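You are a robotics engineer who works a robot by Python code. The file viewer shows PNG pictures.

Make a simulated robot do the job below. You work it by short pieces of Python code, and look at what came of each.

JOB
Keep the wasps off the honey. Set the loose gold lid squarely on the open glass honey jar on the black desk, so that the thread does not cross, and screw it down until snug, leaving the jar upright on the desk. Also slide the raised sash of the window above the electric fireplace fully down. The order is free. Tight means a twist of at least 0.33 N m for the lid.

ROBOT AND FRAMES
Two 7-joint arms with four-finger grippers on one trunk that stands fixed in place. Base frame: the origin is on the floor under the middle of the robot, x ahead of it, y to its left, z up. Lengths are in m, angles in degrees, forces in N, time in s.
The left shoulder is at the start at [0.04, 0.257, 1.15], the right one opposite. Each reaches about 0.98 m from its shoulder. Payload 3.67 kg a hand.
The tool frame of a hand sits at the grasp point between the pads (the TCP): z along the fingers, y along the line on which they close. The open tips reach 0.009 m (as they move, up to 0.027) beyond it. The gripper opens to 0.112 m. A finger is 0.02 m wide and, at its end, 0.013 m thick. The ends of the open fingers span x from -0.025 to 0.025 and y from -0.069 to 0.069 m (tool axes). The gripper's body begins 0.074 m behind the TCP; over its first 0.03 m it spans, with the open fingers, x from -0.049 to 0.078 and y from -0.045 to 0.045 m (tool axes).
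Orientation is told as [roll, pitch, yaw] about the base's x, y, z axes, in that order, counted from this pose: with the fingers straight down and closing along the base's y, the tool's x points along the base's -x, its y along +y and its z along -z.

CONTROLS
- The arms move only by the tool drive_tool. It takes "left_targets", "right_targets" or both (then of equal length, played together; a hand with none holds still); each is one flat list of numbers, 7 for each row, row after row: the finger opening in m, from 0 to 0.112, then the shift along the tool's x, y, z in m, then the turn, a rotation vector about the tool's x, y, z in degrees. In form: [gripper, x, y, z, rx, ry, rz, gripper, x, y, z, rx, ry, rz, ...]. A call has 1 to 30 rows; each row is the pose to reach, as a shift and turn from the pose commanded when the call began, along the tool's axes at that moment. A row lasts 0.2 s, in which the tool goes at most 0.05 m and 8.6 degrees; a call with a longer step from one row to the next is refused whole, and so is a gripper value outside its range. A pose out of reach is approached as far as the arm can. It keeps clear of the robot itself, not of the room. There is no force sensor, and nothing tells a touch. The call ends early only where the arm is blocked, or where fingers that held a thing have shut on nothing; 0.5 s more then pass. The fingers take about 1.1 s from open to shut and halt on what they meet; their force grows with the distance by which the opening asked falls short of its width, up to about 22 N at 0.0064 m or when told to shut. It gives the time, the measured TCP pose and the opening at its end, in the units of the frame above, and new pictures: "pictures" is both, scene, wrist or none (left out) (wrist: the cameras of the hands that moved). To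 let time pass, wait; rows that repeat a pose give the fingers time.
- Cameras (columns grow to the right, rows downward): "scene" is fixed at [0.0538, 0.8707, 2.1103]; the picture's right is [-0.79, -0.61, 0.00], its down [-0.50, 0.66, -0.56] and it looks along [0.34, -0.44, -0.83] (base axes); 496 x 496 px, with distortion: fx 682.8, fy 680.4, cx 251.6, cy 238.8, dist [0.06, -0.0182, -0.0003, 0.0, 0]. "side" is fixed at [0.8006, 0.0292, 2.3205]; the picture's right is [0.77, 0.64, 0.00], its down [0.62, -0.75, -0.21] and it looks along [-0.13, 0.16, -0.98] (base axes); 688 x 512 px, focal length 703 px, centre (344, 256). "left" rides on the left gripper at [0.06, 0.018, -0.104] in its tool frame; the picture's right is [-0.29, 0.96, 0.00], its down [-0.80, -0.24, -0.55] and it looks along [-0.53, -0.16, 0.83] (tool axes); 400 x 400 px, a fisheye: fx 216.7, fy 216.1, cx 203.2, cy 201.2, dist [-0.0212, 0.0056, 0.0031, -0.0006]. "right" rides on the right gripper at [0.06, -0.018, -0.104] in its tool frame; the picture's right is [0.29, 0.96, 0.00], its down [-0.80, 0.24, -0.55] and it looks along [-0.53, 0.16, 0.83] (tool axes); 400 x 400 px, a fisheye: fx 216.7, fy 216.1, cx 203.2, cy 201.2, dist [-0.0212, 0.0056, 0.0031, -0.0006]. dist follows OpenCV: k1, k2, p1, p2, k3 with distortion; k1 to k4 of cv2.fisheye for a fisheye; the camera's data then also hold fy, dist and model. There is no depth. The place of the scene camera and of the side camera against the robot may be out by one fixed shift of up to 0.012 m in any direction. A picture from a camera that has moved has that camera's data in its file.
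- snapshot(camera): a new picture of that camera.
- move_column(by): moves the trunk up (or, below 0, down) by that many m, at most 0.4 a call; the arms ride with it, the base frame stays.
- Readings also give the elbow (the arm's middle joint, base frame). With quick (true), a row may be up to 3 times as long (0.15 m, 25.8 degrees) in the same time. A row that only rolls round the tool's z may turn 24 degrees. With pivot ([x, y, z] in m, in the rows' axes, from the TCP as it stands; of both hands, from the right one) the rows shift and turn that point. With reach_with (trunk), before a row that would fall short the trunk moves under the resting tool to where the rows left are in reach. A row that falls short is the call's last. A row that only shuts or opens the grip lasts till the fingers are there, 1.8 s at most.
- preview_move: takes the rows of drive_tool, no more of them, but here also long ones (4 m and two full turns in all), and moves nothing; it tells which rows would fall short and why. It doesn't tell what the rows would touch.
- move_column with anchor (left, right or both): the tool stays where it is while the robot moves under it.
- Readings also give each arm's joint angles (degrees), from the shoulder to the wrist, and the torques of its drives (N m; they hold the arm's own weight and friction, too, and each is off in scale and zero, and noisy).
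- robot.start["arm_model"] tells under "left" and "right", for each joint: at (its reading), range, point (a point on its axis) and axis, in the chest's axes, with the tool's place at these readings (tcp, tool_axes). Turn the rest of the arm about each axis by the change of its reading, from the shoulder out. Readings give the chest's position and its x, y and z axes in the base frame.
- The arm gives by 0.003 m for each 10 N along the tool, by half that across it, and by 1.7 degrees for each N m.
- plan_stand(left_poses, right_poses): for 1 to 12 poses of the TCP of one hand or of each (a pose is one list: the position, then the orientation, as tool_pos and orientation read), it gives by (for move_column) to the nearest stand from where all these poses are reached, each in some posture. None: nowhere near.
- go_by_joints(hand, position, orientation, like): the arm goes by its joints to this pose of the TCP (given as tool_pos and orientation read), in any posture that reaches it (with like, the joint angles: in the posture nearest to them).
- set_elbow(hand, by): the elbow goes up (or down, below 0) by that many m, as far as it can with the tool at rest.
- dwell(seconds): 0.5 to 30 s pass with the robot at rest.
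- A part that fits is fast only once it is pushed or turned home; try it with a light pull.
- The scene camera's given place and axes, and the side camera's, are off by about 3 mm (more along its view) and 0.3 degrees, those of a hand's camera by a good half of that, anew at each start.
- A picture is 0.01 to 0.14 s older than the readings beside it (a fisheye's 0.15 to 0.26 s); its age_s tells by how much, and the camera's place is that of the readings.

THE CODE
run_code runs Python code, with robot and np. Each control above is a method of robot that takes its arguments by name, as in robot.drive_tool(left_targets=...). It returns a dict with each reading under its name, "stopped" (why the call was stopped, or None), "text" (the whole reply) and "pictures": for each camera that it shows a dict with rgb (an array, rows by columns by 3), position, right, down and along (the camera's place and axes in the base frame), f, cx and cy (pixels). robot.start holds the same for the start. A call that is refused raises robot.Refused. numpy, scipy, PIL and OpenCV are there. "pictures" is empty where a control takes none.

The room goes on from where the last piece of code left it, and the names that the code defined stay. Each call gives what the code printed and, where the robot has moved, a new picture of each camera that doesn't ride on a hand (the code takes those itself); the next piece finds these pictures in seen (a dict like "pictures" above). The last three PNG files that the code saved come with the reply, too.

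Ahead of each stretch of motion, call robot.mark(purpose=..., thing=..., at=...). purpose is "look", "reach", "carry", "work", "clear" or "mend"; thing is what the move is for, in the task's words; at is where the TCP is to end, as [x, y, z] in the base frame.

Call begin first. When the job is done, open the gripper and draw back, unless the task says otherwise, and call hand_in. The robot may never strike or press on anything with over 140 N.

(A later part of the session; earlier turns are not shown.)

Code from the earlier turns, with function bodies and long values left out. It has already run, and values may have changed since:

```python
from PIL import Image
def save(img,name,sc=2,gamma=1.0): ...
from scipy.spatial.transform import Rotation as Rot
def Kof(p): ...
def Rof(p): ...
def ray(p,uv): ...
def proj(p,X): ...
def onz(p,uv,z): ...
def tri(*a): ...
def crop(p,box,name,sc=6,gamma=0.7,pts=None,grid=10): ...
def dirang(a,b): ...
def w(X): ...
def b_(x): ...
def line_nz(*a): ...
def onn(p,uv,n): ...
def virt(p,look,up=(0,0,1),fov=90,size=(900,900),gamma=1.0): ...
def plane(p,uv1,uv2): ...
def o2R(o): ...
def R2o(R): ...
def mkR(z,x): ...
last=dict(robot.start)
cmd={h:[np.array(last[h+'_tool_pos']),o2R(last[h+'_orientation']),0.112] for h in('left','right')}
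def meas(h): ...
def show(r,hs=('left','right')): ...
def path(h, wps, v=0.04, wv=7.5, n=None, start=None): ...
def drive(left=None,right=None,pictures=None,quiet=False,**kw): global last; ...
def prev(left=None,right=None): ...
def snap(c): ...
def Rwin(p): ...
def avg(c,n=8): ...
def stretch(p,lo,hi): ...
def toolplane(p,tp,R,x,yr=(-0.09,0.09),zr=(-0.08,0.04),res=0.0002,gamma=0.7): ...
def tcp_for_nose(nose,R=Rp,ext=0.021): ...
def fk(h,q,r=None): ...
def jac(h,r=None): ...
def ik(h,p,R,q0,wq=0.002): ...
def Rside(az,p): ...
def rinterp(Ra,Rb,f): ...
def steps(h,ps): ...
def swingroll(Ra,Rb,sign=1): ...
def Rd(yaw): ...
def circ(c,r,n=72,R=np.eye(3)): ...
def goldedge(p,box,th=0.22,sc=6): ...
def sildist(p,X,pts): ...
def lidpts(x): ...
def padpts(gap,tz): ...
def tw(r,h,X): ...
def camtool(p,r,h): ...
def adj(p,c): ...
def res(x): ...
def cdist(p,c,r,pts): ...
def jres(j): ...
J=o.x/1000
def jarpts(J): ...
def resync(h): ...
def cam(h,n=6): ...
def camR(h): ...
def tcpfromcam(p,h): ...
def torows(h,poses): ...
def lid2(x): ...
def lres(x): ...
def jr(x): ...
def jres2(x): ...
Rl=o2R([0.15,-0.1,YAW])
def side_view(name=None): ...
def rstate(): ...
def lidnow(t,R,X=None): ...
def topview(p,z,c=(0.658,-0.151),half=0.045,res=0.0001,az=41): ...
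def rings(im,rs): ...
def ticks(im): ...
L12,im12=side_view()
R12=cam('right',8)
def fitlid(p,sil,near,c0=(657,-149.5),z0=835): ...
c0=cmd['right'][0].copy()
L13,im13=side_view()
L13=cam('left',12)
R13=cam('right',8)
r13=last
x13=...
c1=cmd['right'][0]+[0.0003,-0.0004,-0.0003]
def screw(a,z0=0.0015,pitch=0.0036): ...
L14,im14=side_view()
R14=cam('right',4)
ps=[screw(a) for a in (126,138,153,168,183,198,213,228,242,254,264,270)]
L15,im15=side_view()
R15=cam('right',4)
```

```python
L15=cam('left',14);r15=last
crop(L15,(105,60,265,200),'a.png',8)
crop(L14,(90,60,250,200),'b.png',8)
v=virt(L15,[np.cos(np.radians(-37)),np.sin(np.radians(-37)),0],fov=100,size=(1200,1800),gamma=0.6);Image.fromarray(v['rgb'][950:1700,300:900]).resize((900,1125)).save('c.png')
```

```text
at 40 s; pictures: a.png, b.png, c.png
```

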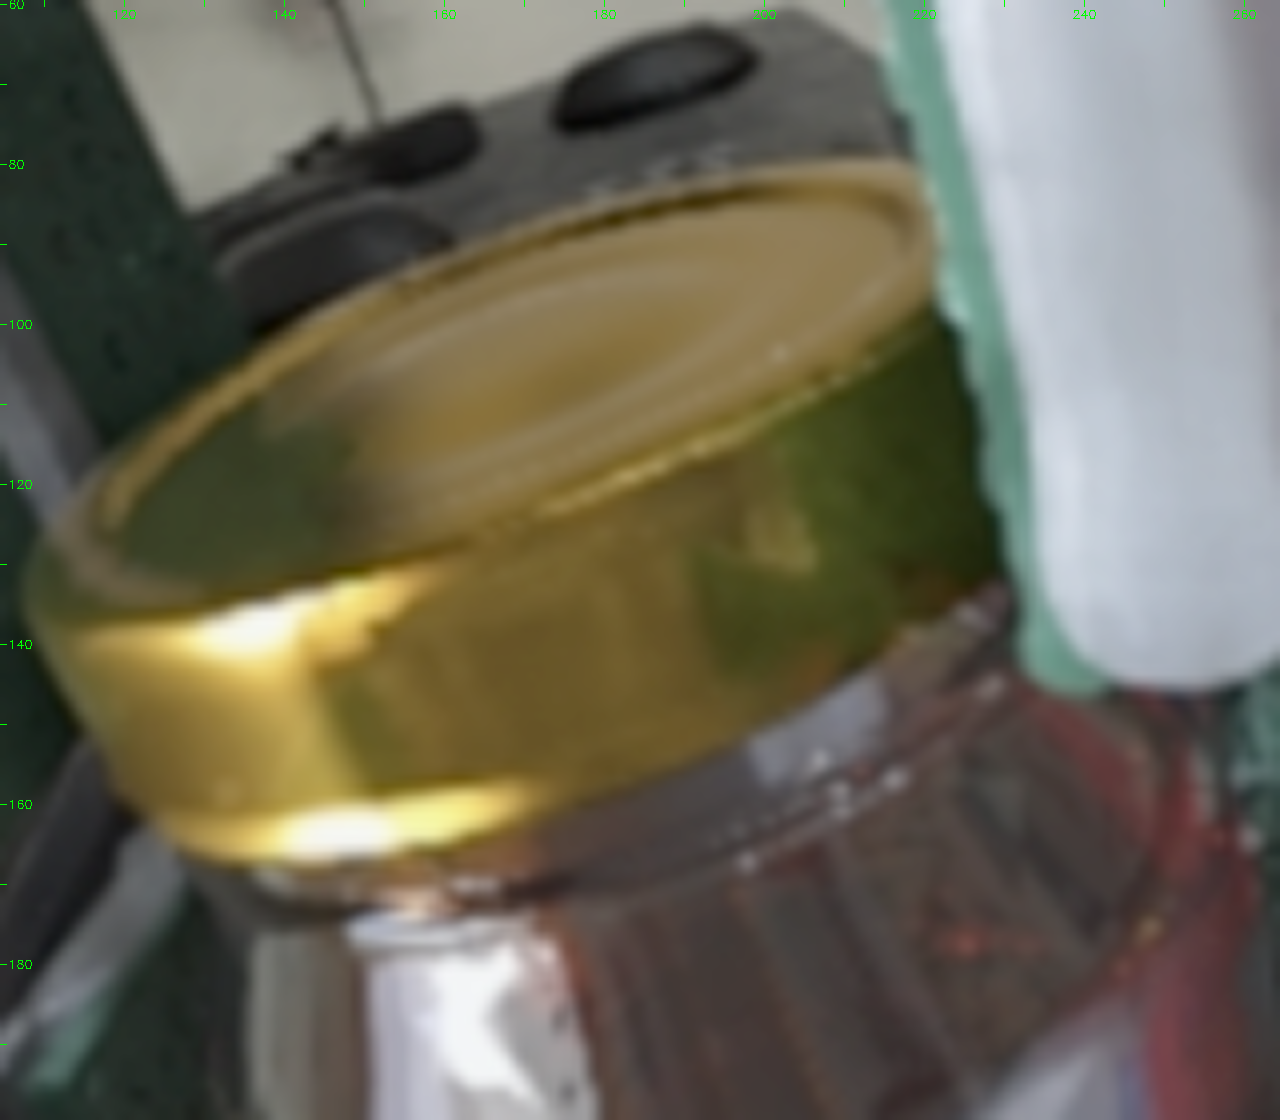

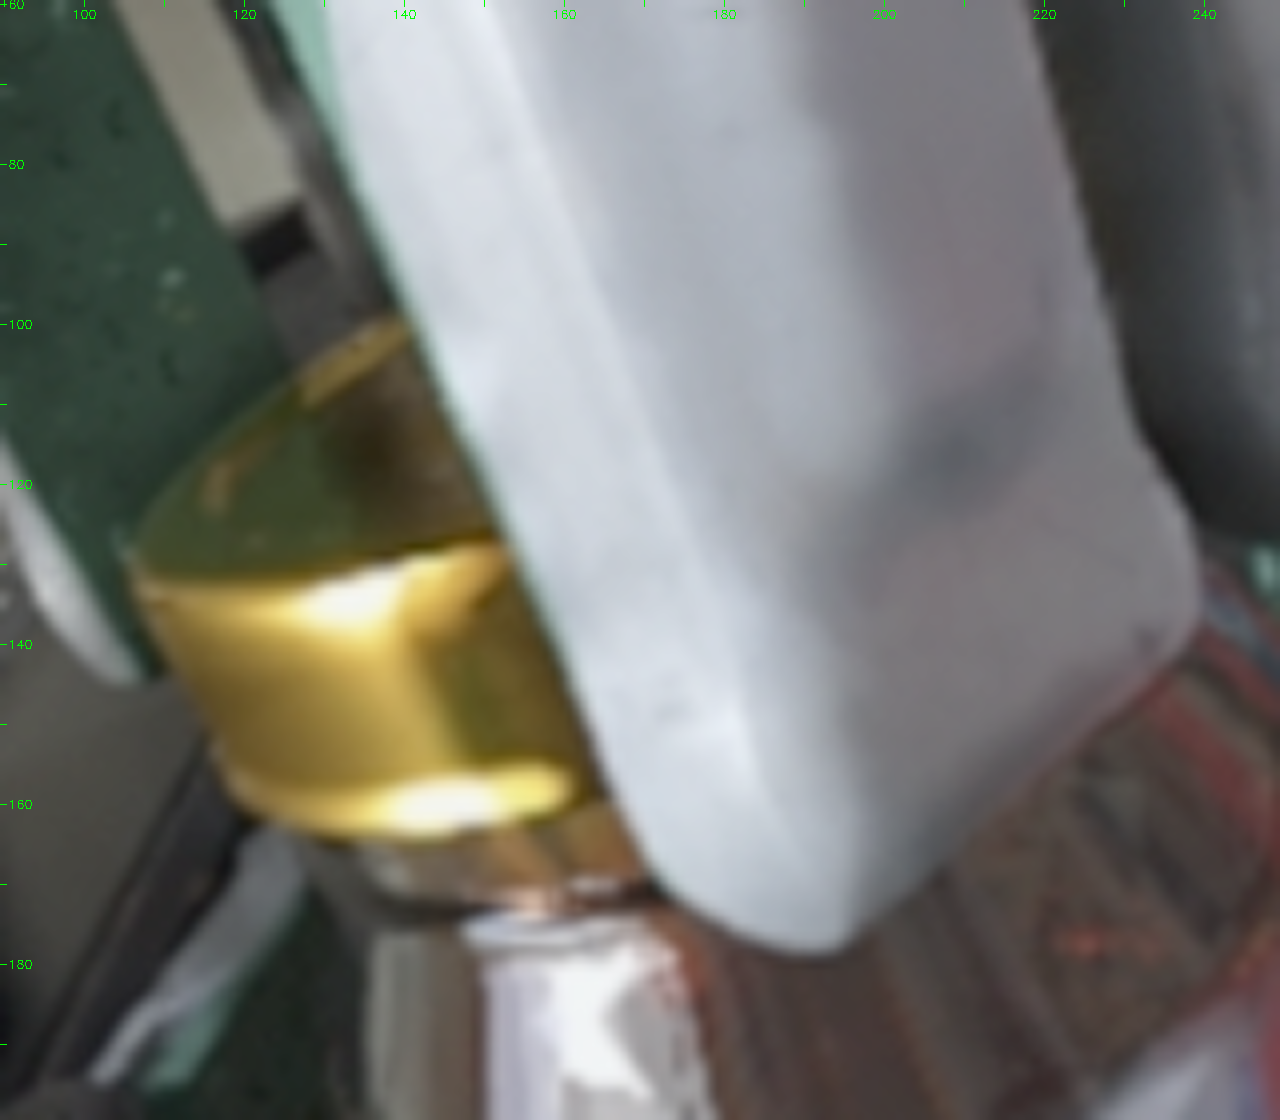

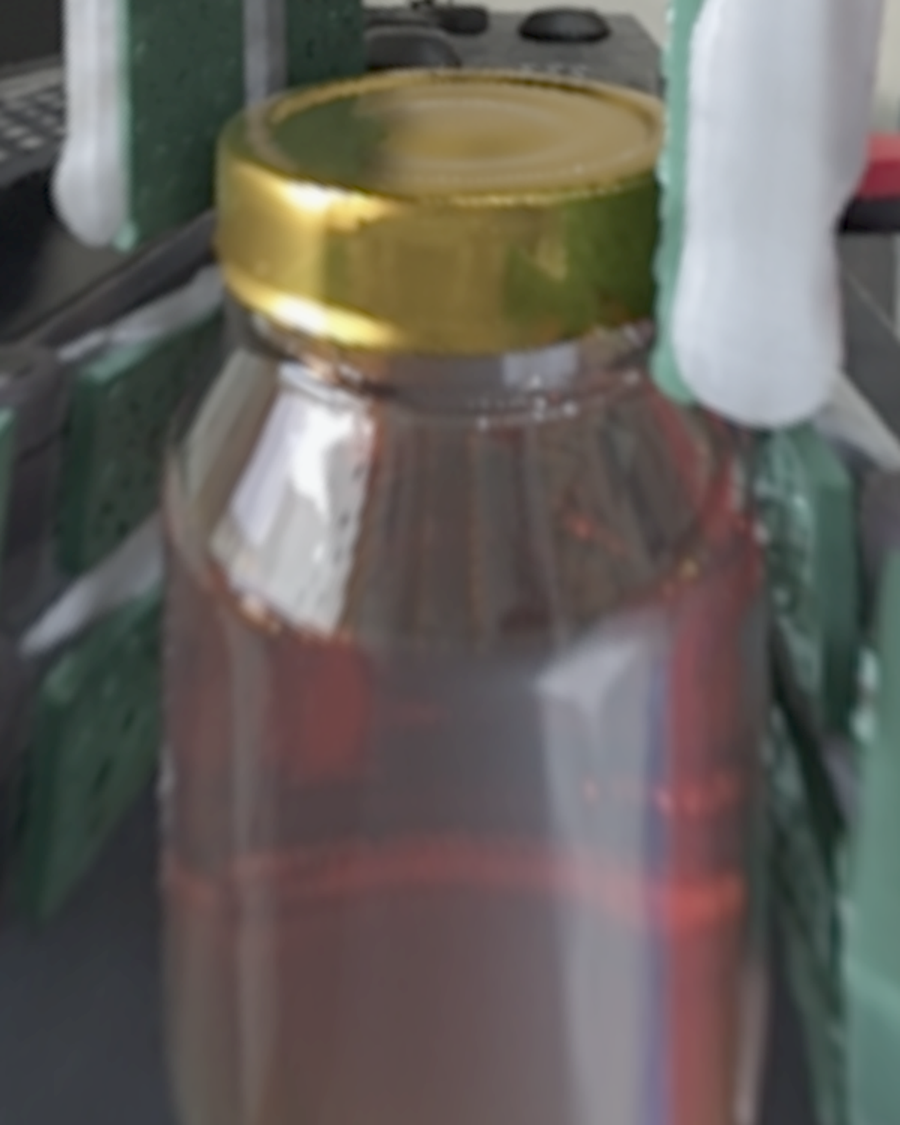

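```python
print('0 deg',x13)
x14=fitlid(L14,[(139,99),(128,106),(116,116),(107,126),(106,133),(112,146),(117,157),(124,162.5),(135,164.7),(148,164.3),(163,161)],[(112,133.5),(125,133.3),(137,131),(150,128)],z0=829)
x15=fitlid(L15,[(215,79.3),(203,79.8),(185,82.5),(165,89),(148,96),(135,104),(120,115.5),(110,126),(107.7,134),(114,148),(119,158),(126,165),(137,167.8),(150,167),(165,164),(180,159),(195,153),(210,144.5),(222,137),(229,132)],[(115,136.5),(126,136),(138,134),(155,130),(172,123.5),(190,116.7),(208,107),(219,99)],z0=827)
crop(L15,(105,60,265,200),'a.png',8,pts=proj(L15,lid2([*x15[:3],28.8,13.6,29.6,*x15[3:]])[np.r_[0:72,144:216]]))
# repeat torque readings at rest are the same; show the one at hand
print(r13['right_joint torques'][6],r15['right_joint torques'][6])
```

```text
0 deg [ 656.955  -149.8355  829.6257   -0.8545    0.4853]
[ 656.19 -149.6   827.87    1.93   -0.93] 0.42
[ 656.02 -150.41  827.37   -0.18    0.17] 0.63
0.11 0.65
at 40 s; pictures: a.png
```

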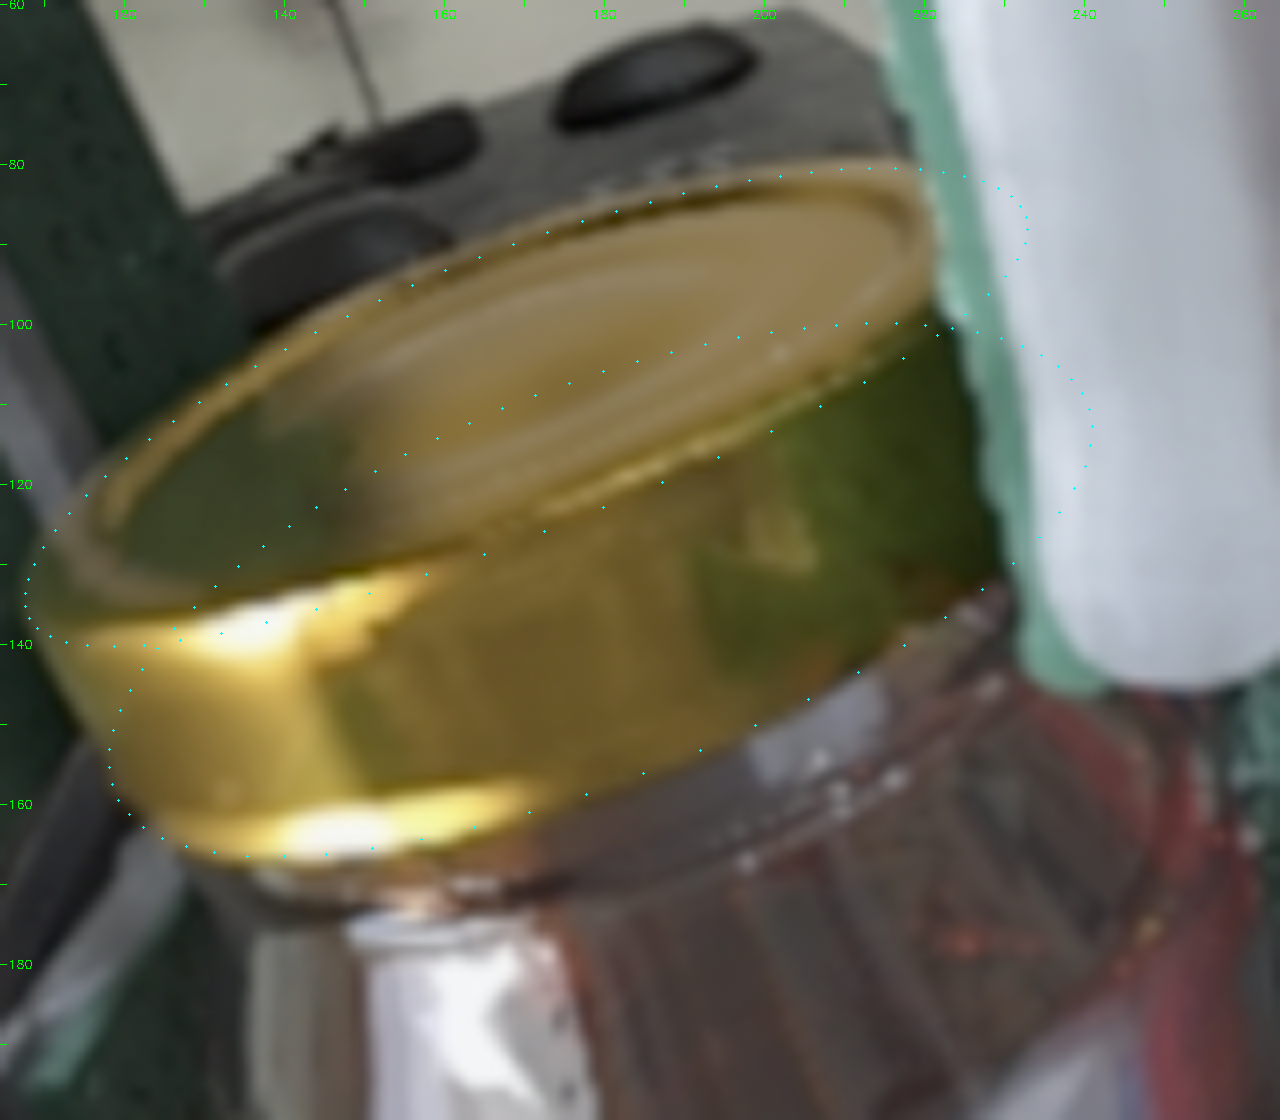

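```python
ps=[(screw(270)[0],screw(a)[1],0.0) for a in (272.5,275)]
r=drive(right=ps)
rstate();L16,im16=side_view();R16=cam('right',4)
Image.fromarray(np.hstack([im15,im16])).save('a.png')
Image.fromarray(np.hstack([crop(R15,(100,60,300,260),None,4),crop(R16,(100,60,300,260),None,4)])).save('b.png')
```

```text
t 40.2 stopped None chest [0.0046, -0.0011, 1.1495]
right [0.6576, -0.148, 0.8521] w [ 0.3653 -0.5665  0.8521] [-0.1, 0.0, 110.7] gap 0.0581 err mm [ 0.3 -1.2  3.1]
   q [67.9, 29.0, -67.0, 77.6, -111.6, 96.6, 112.7] tau [24.76, 1.09, 11.18, 1.19, -0.21, -0.29, 0.95] elbow [0.3427, -0.3989, 1.0401]
R cam-cmd mm [-1.1 -1.6  2.9] z 0.8519 rot err [0.04 0.09 1.83] | L [-0.5  0.6  0.8] [ 0.32  0.27 -1.72] [17.67, -2.04, 13.85, 12.98, 0.1, 0.79, 0.15]
at 40 s; pictures: scene, side, a.png, b.png
```

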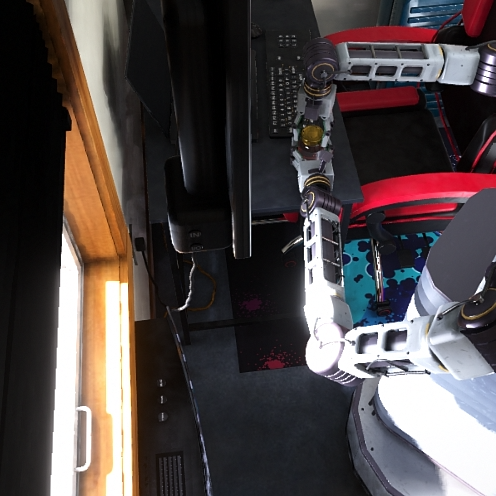

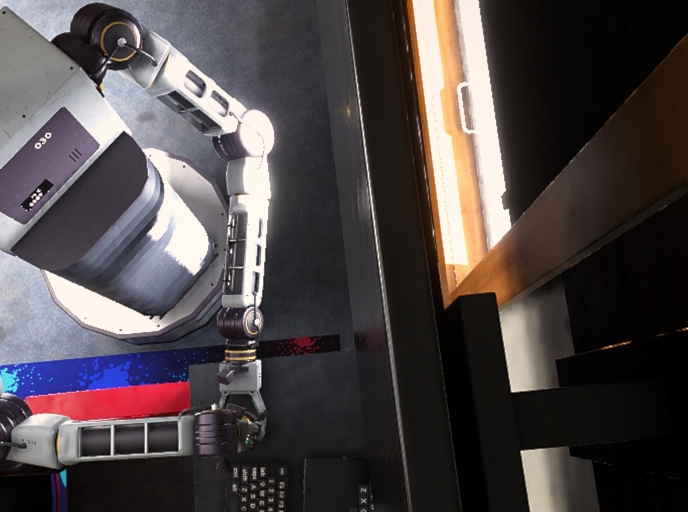

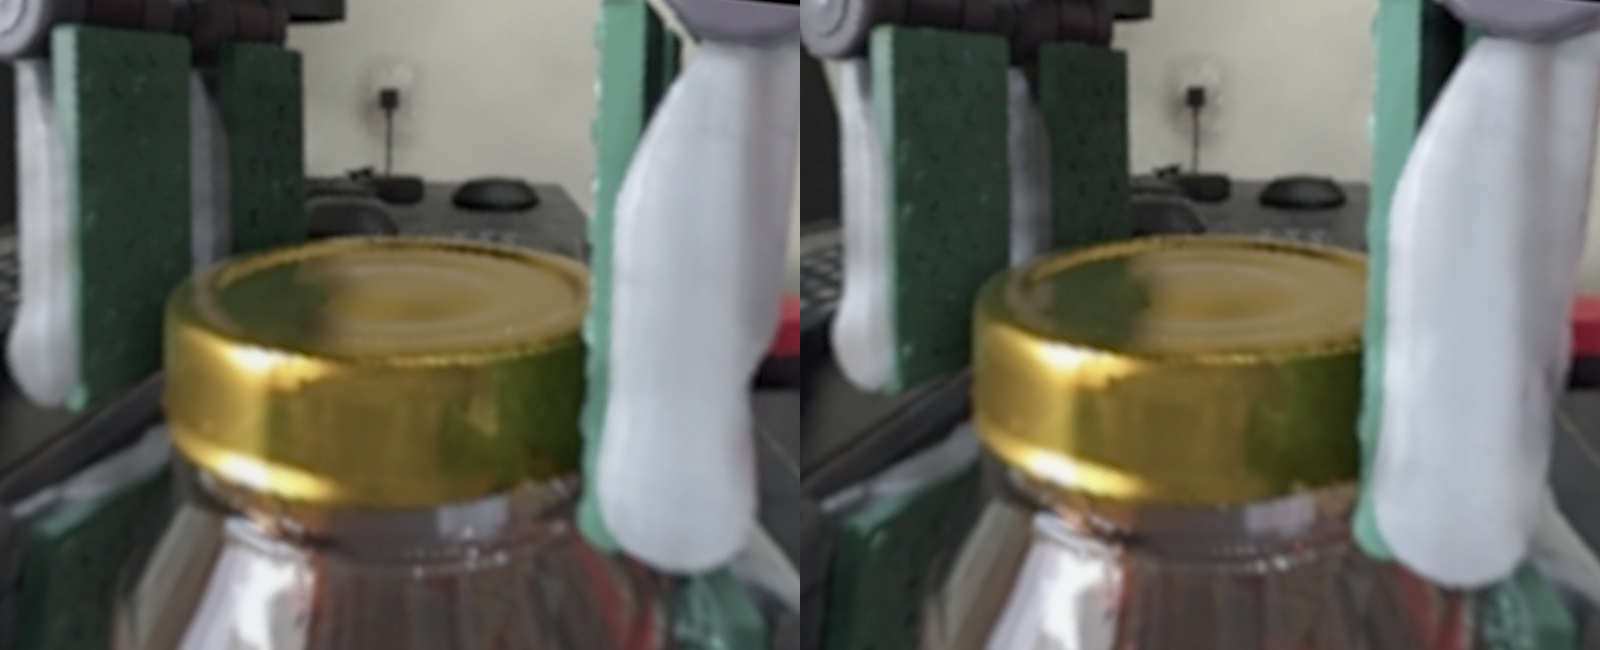

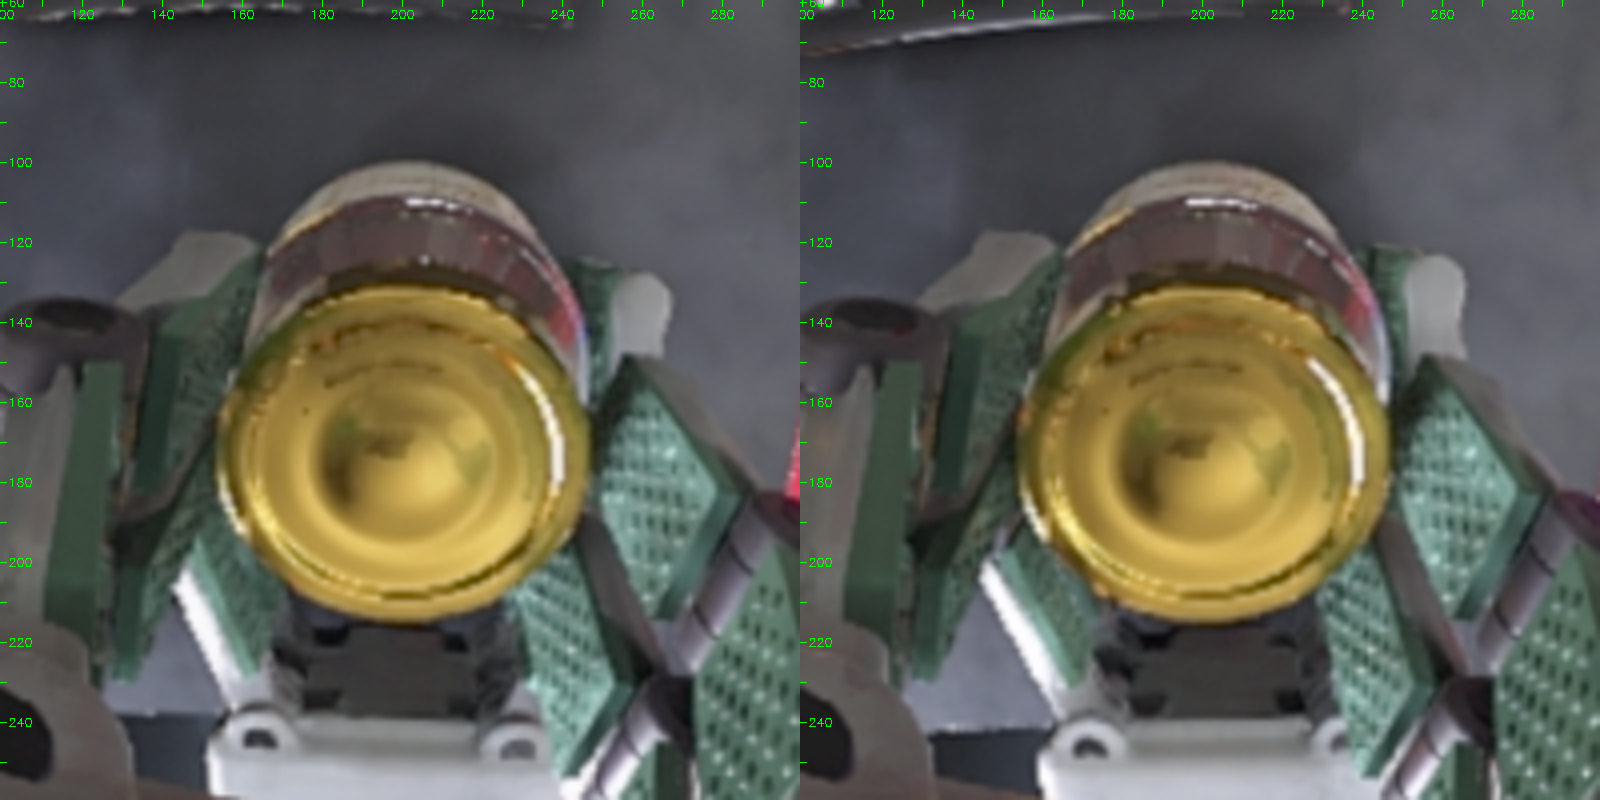

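```python
pr,Rr_,_=cmd['right'];pl,Rl2,_=cmd['left']
endR=pr+[-0.03,-0.02,0.13];endL=pl-Rl2[:,2]*0.19+[0,0,0.02]
o1=[(pr,Rr_,0.078)]
upR=path('right',[(pr+[0,0,0.045],Rr_,0.085),(endR,Rr_,0.1)],v=0.025,start=o1[0])
o2=(pl,Rl2,0.1)
backL=path('left',[(pl-Rl2[:,2]*0.07,Rl2,0.1),(endL,Rl2,0.1)],v=0.028,start=o2)
pL=[tuple(cmd['left'])]*2+[(pl,Rl2,g) for g in (0.08,0.095,0.1,0.1)]+backL
pR=o1+upR;pR+= [pR[-1]]*(len(pL)-len(pR))
r=prev(left=pL,right=pR)
assert 'every row is in reach' in r['text']
robot.mark(purpose='clear',thing='closed honey jar and its gold lid',at=list(map(float,endR)))
r=drive(left=pL,right=pR)
L17=cam('left',6);R17=cam('right',6);C17=avg('scene',4);S17=avg('side',4)
Image.fromarray(np.hstack([crop(L17,(0,0,400,400),None,2,grid=0),crop(R17,(0,0,400,400),None,2,grid=0)])).save('a.png')
crop(L17,(150,60,260,180),'b.png',8,pts=proj(L17,jarpts(J)[:144:2]))
Image.fromarray(np.hstack([crop(C17,(30,240,150,496),None,4,1.0),crop(S17,(410,40,530,296),None,4,1.0)])).save('c.png')
```

```text
every row is in reach
t 43.9 stopped None chest [0.0057, -0.0005, 1.1485]
left [0.5307, -0.0094, 0.8382] w [ 0.3719 -0.3787  0.8382] [0.7, 79.8, 132.7] gap 0.0997 err mm [-0.8 -1.3 -0.5]
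   q [17.5, 42.5, -52.5, 117.5, 4.8, -14.6, -145.1] tau [12.82, 3.47, 13.13, 13.28, -0.16, 1.59, 0.01] elbow [0.1419, 0.4738, 0.8934]
right [0.6273, -0.1678, 0.98] w [ 0.3298 -0.5594  0.98  ] [-0.1, 0.3, 109.2] gap 0.0983 err mm [ 0. -1.  1.]
   q [80.0, 35.6, -68.7, 86.7, -99.7, 104.6, 119.1] tau [26.06, -0.08, 12.51, 0.79, -0.03, 0.03, 0.16] elbow [0.3421, -0.4371, 1.1076]
at 44 s; pictures: scene, side, a.png, b.png, c.png
```

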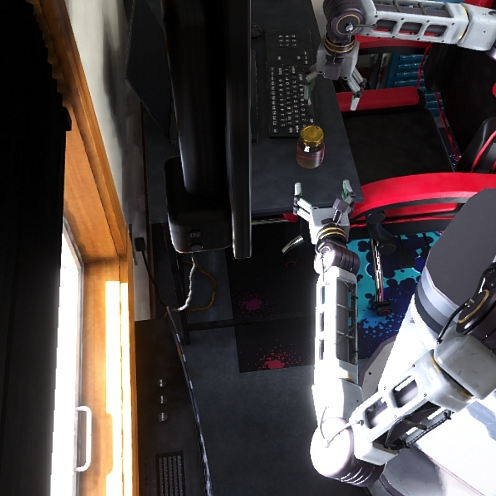

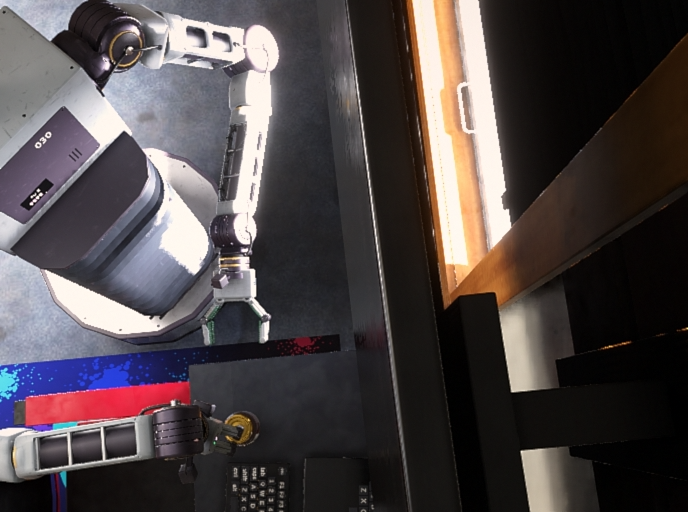

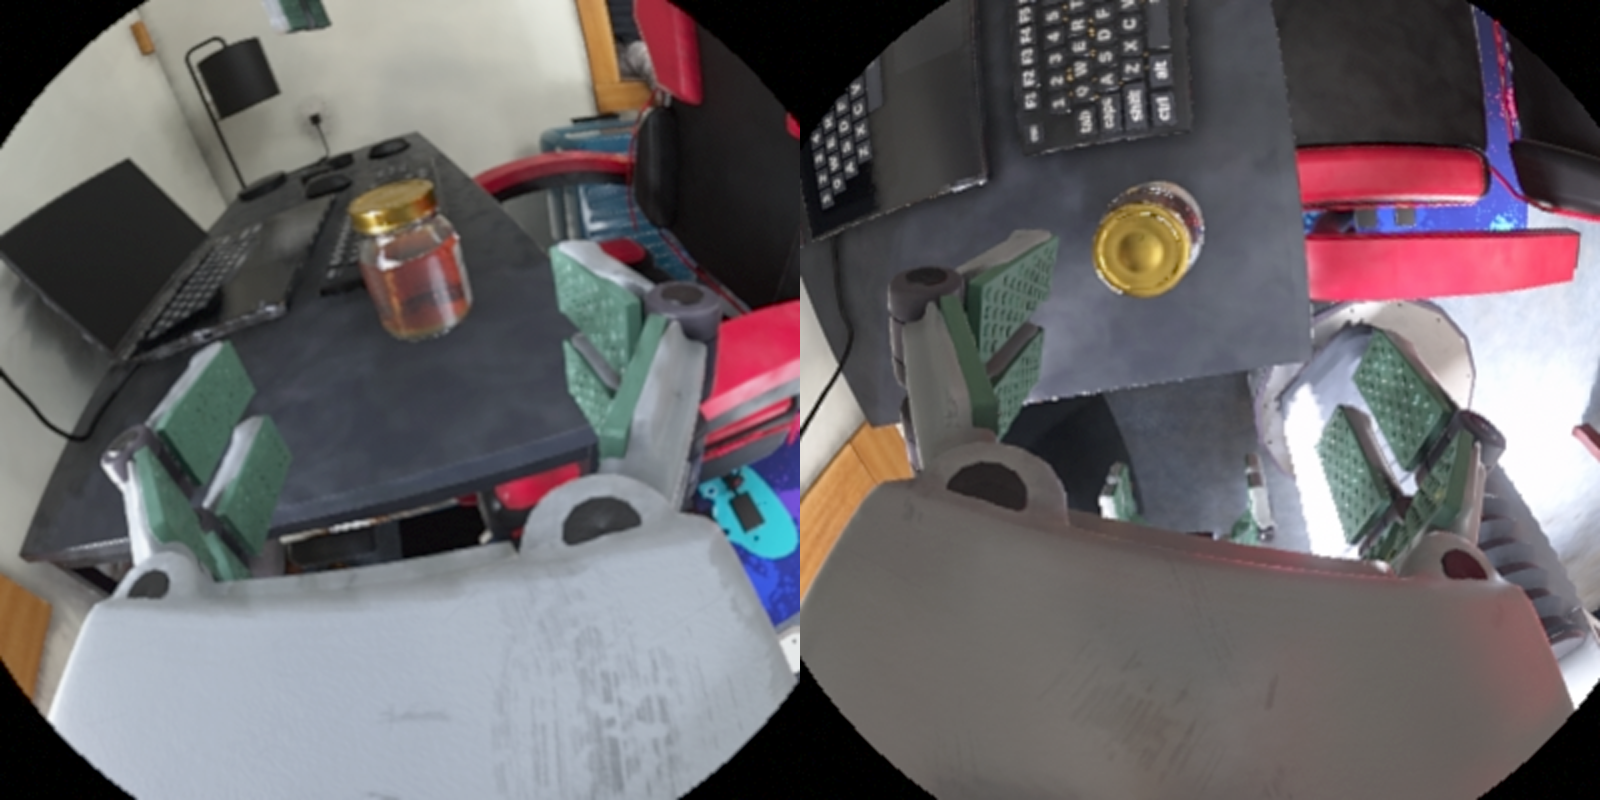

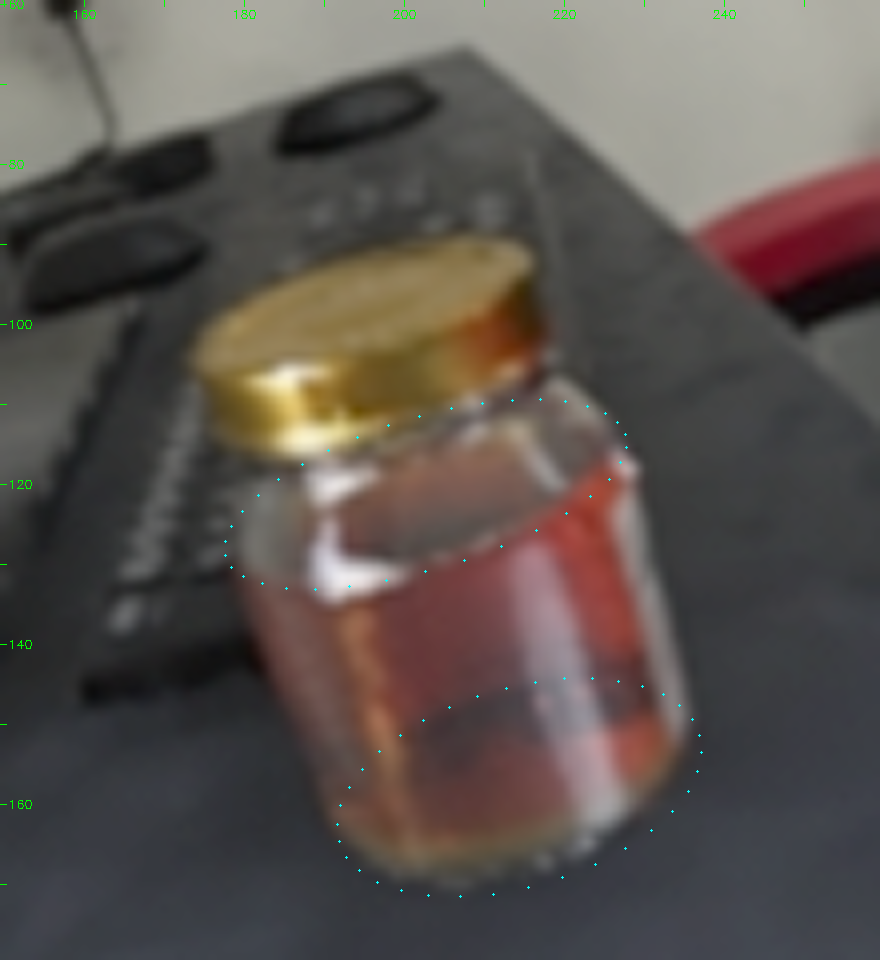

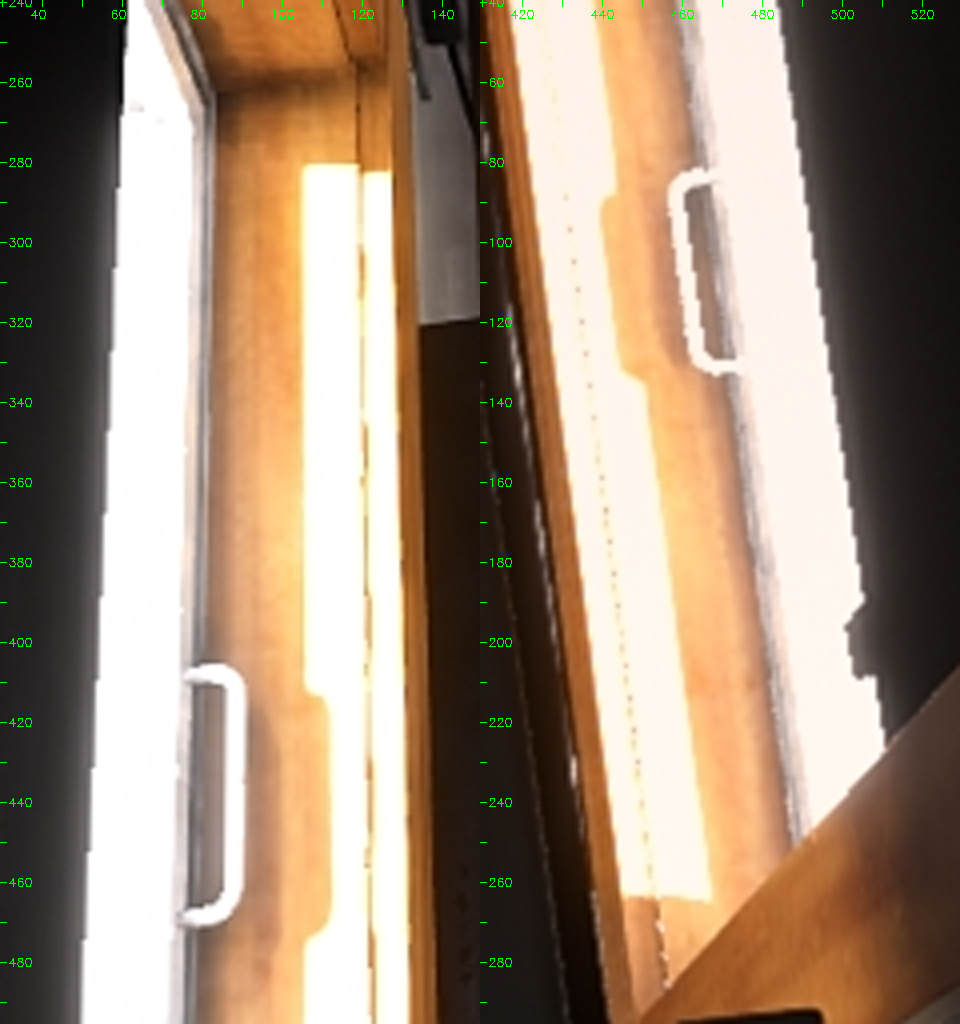

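Request:
hand_in()

```text
Handed in.
```

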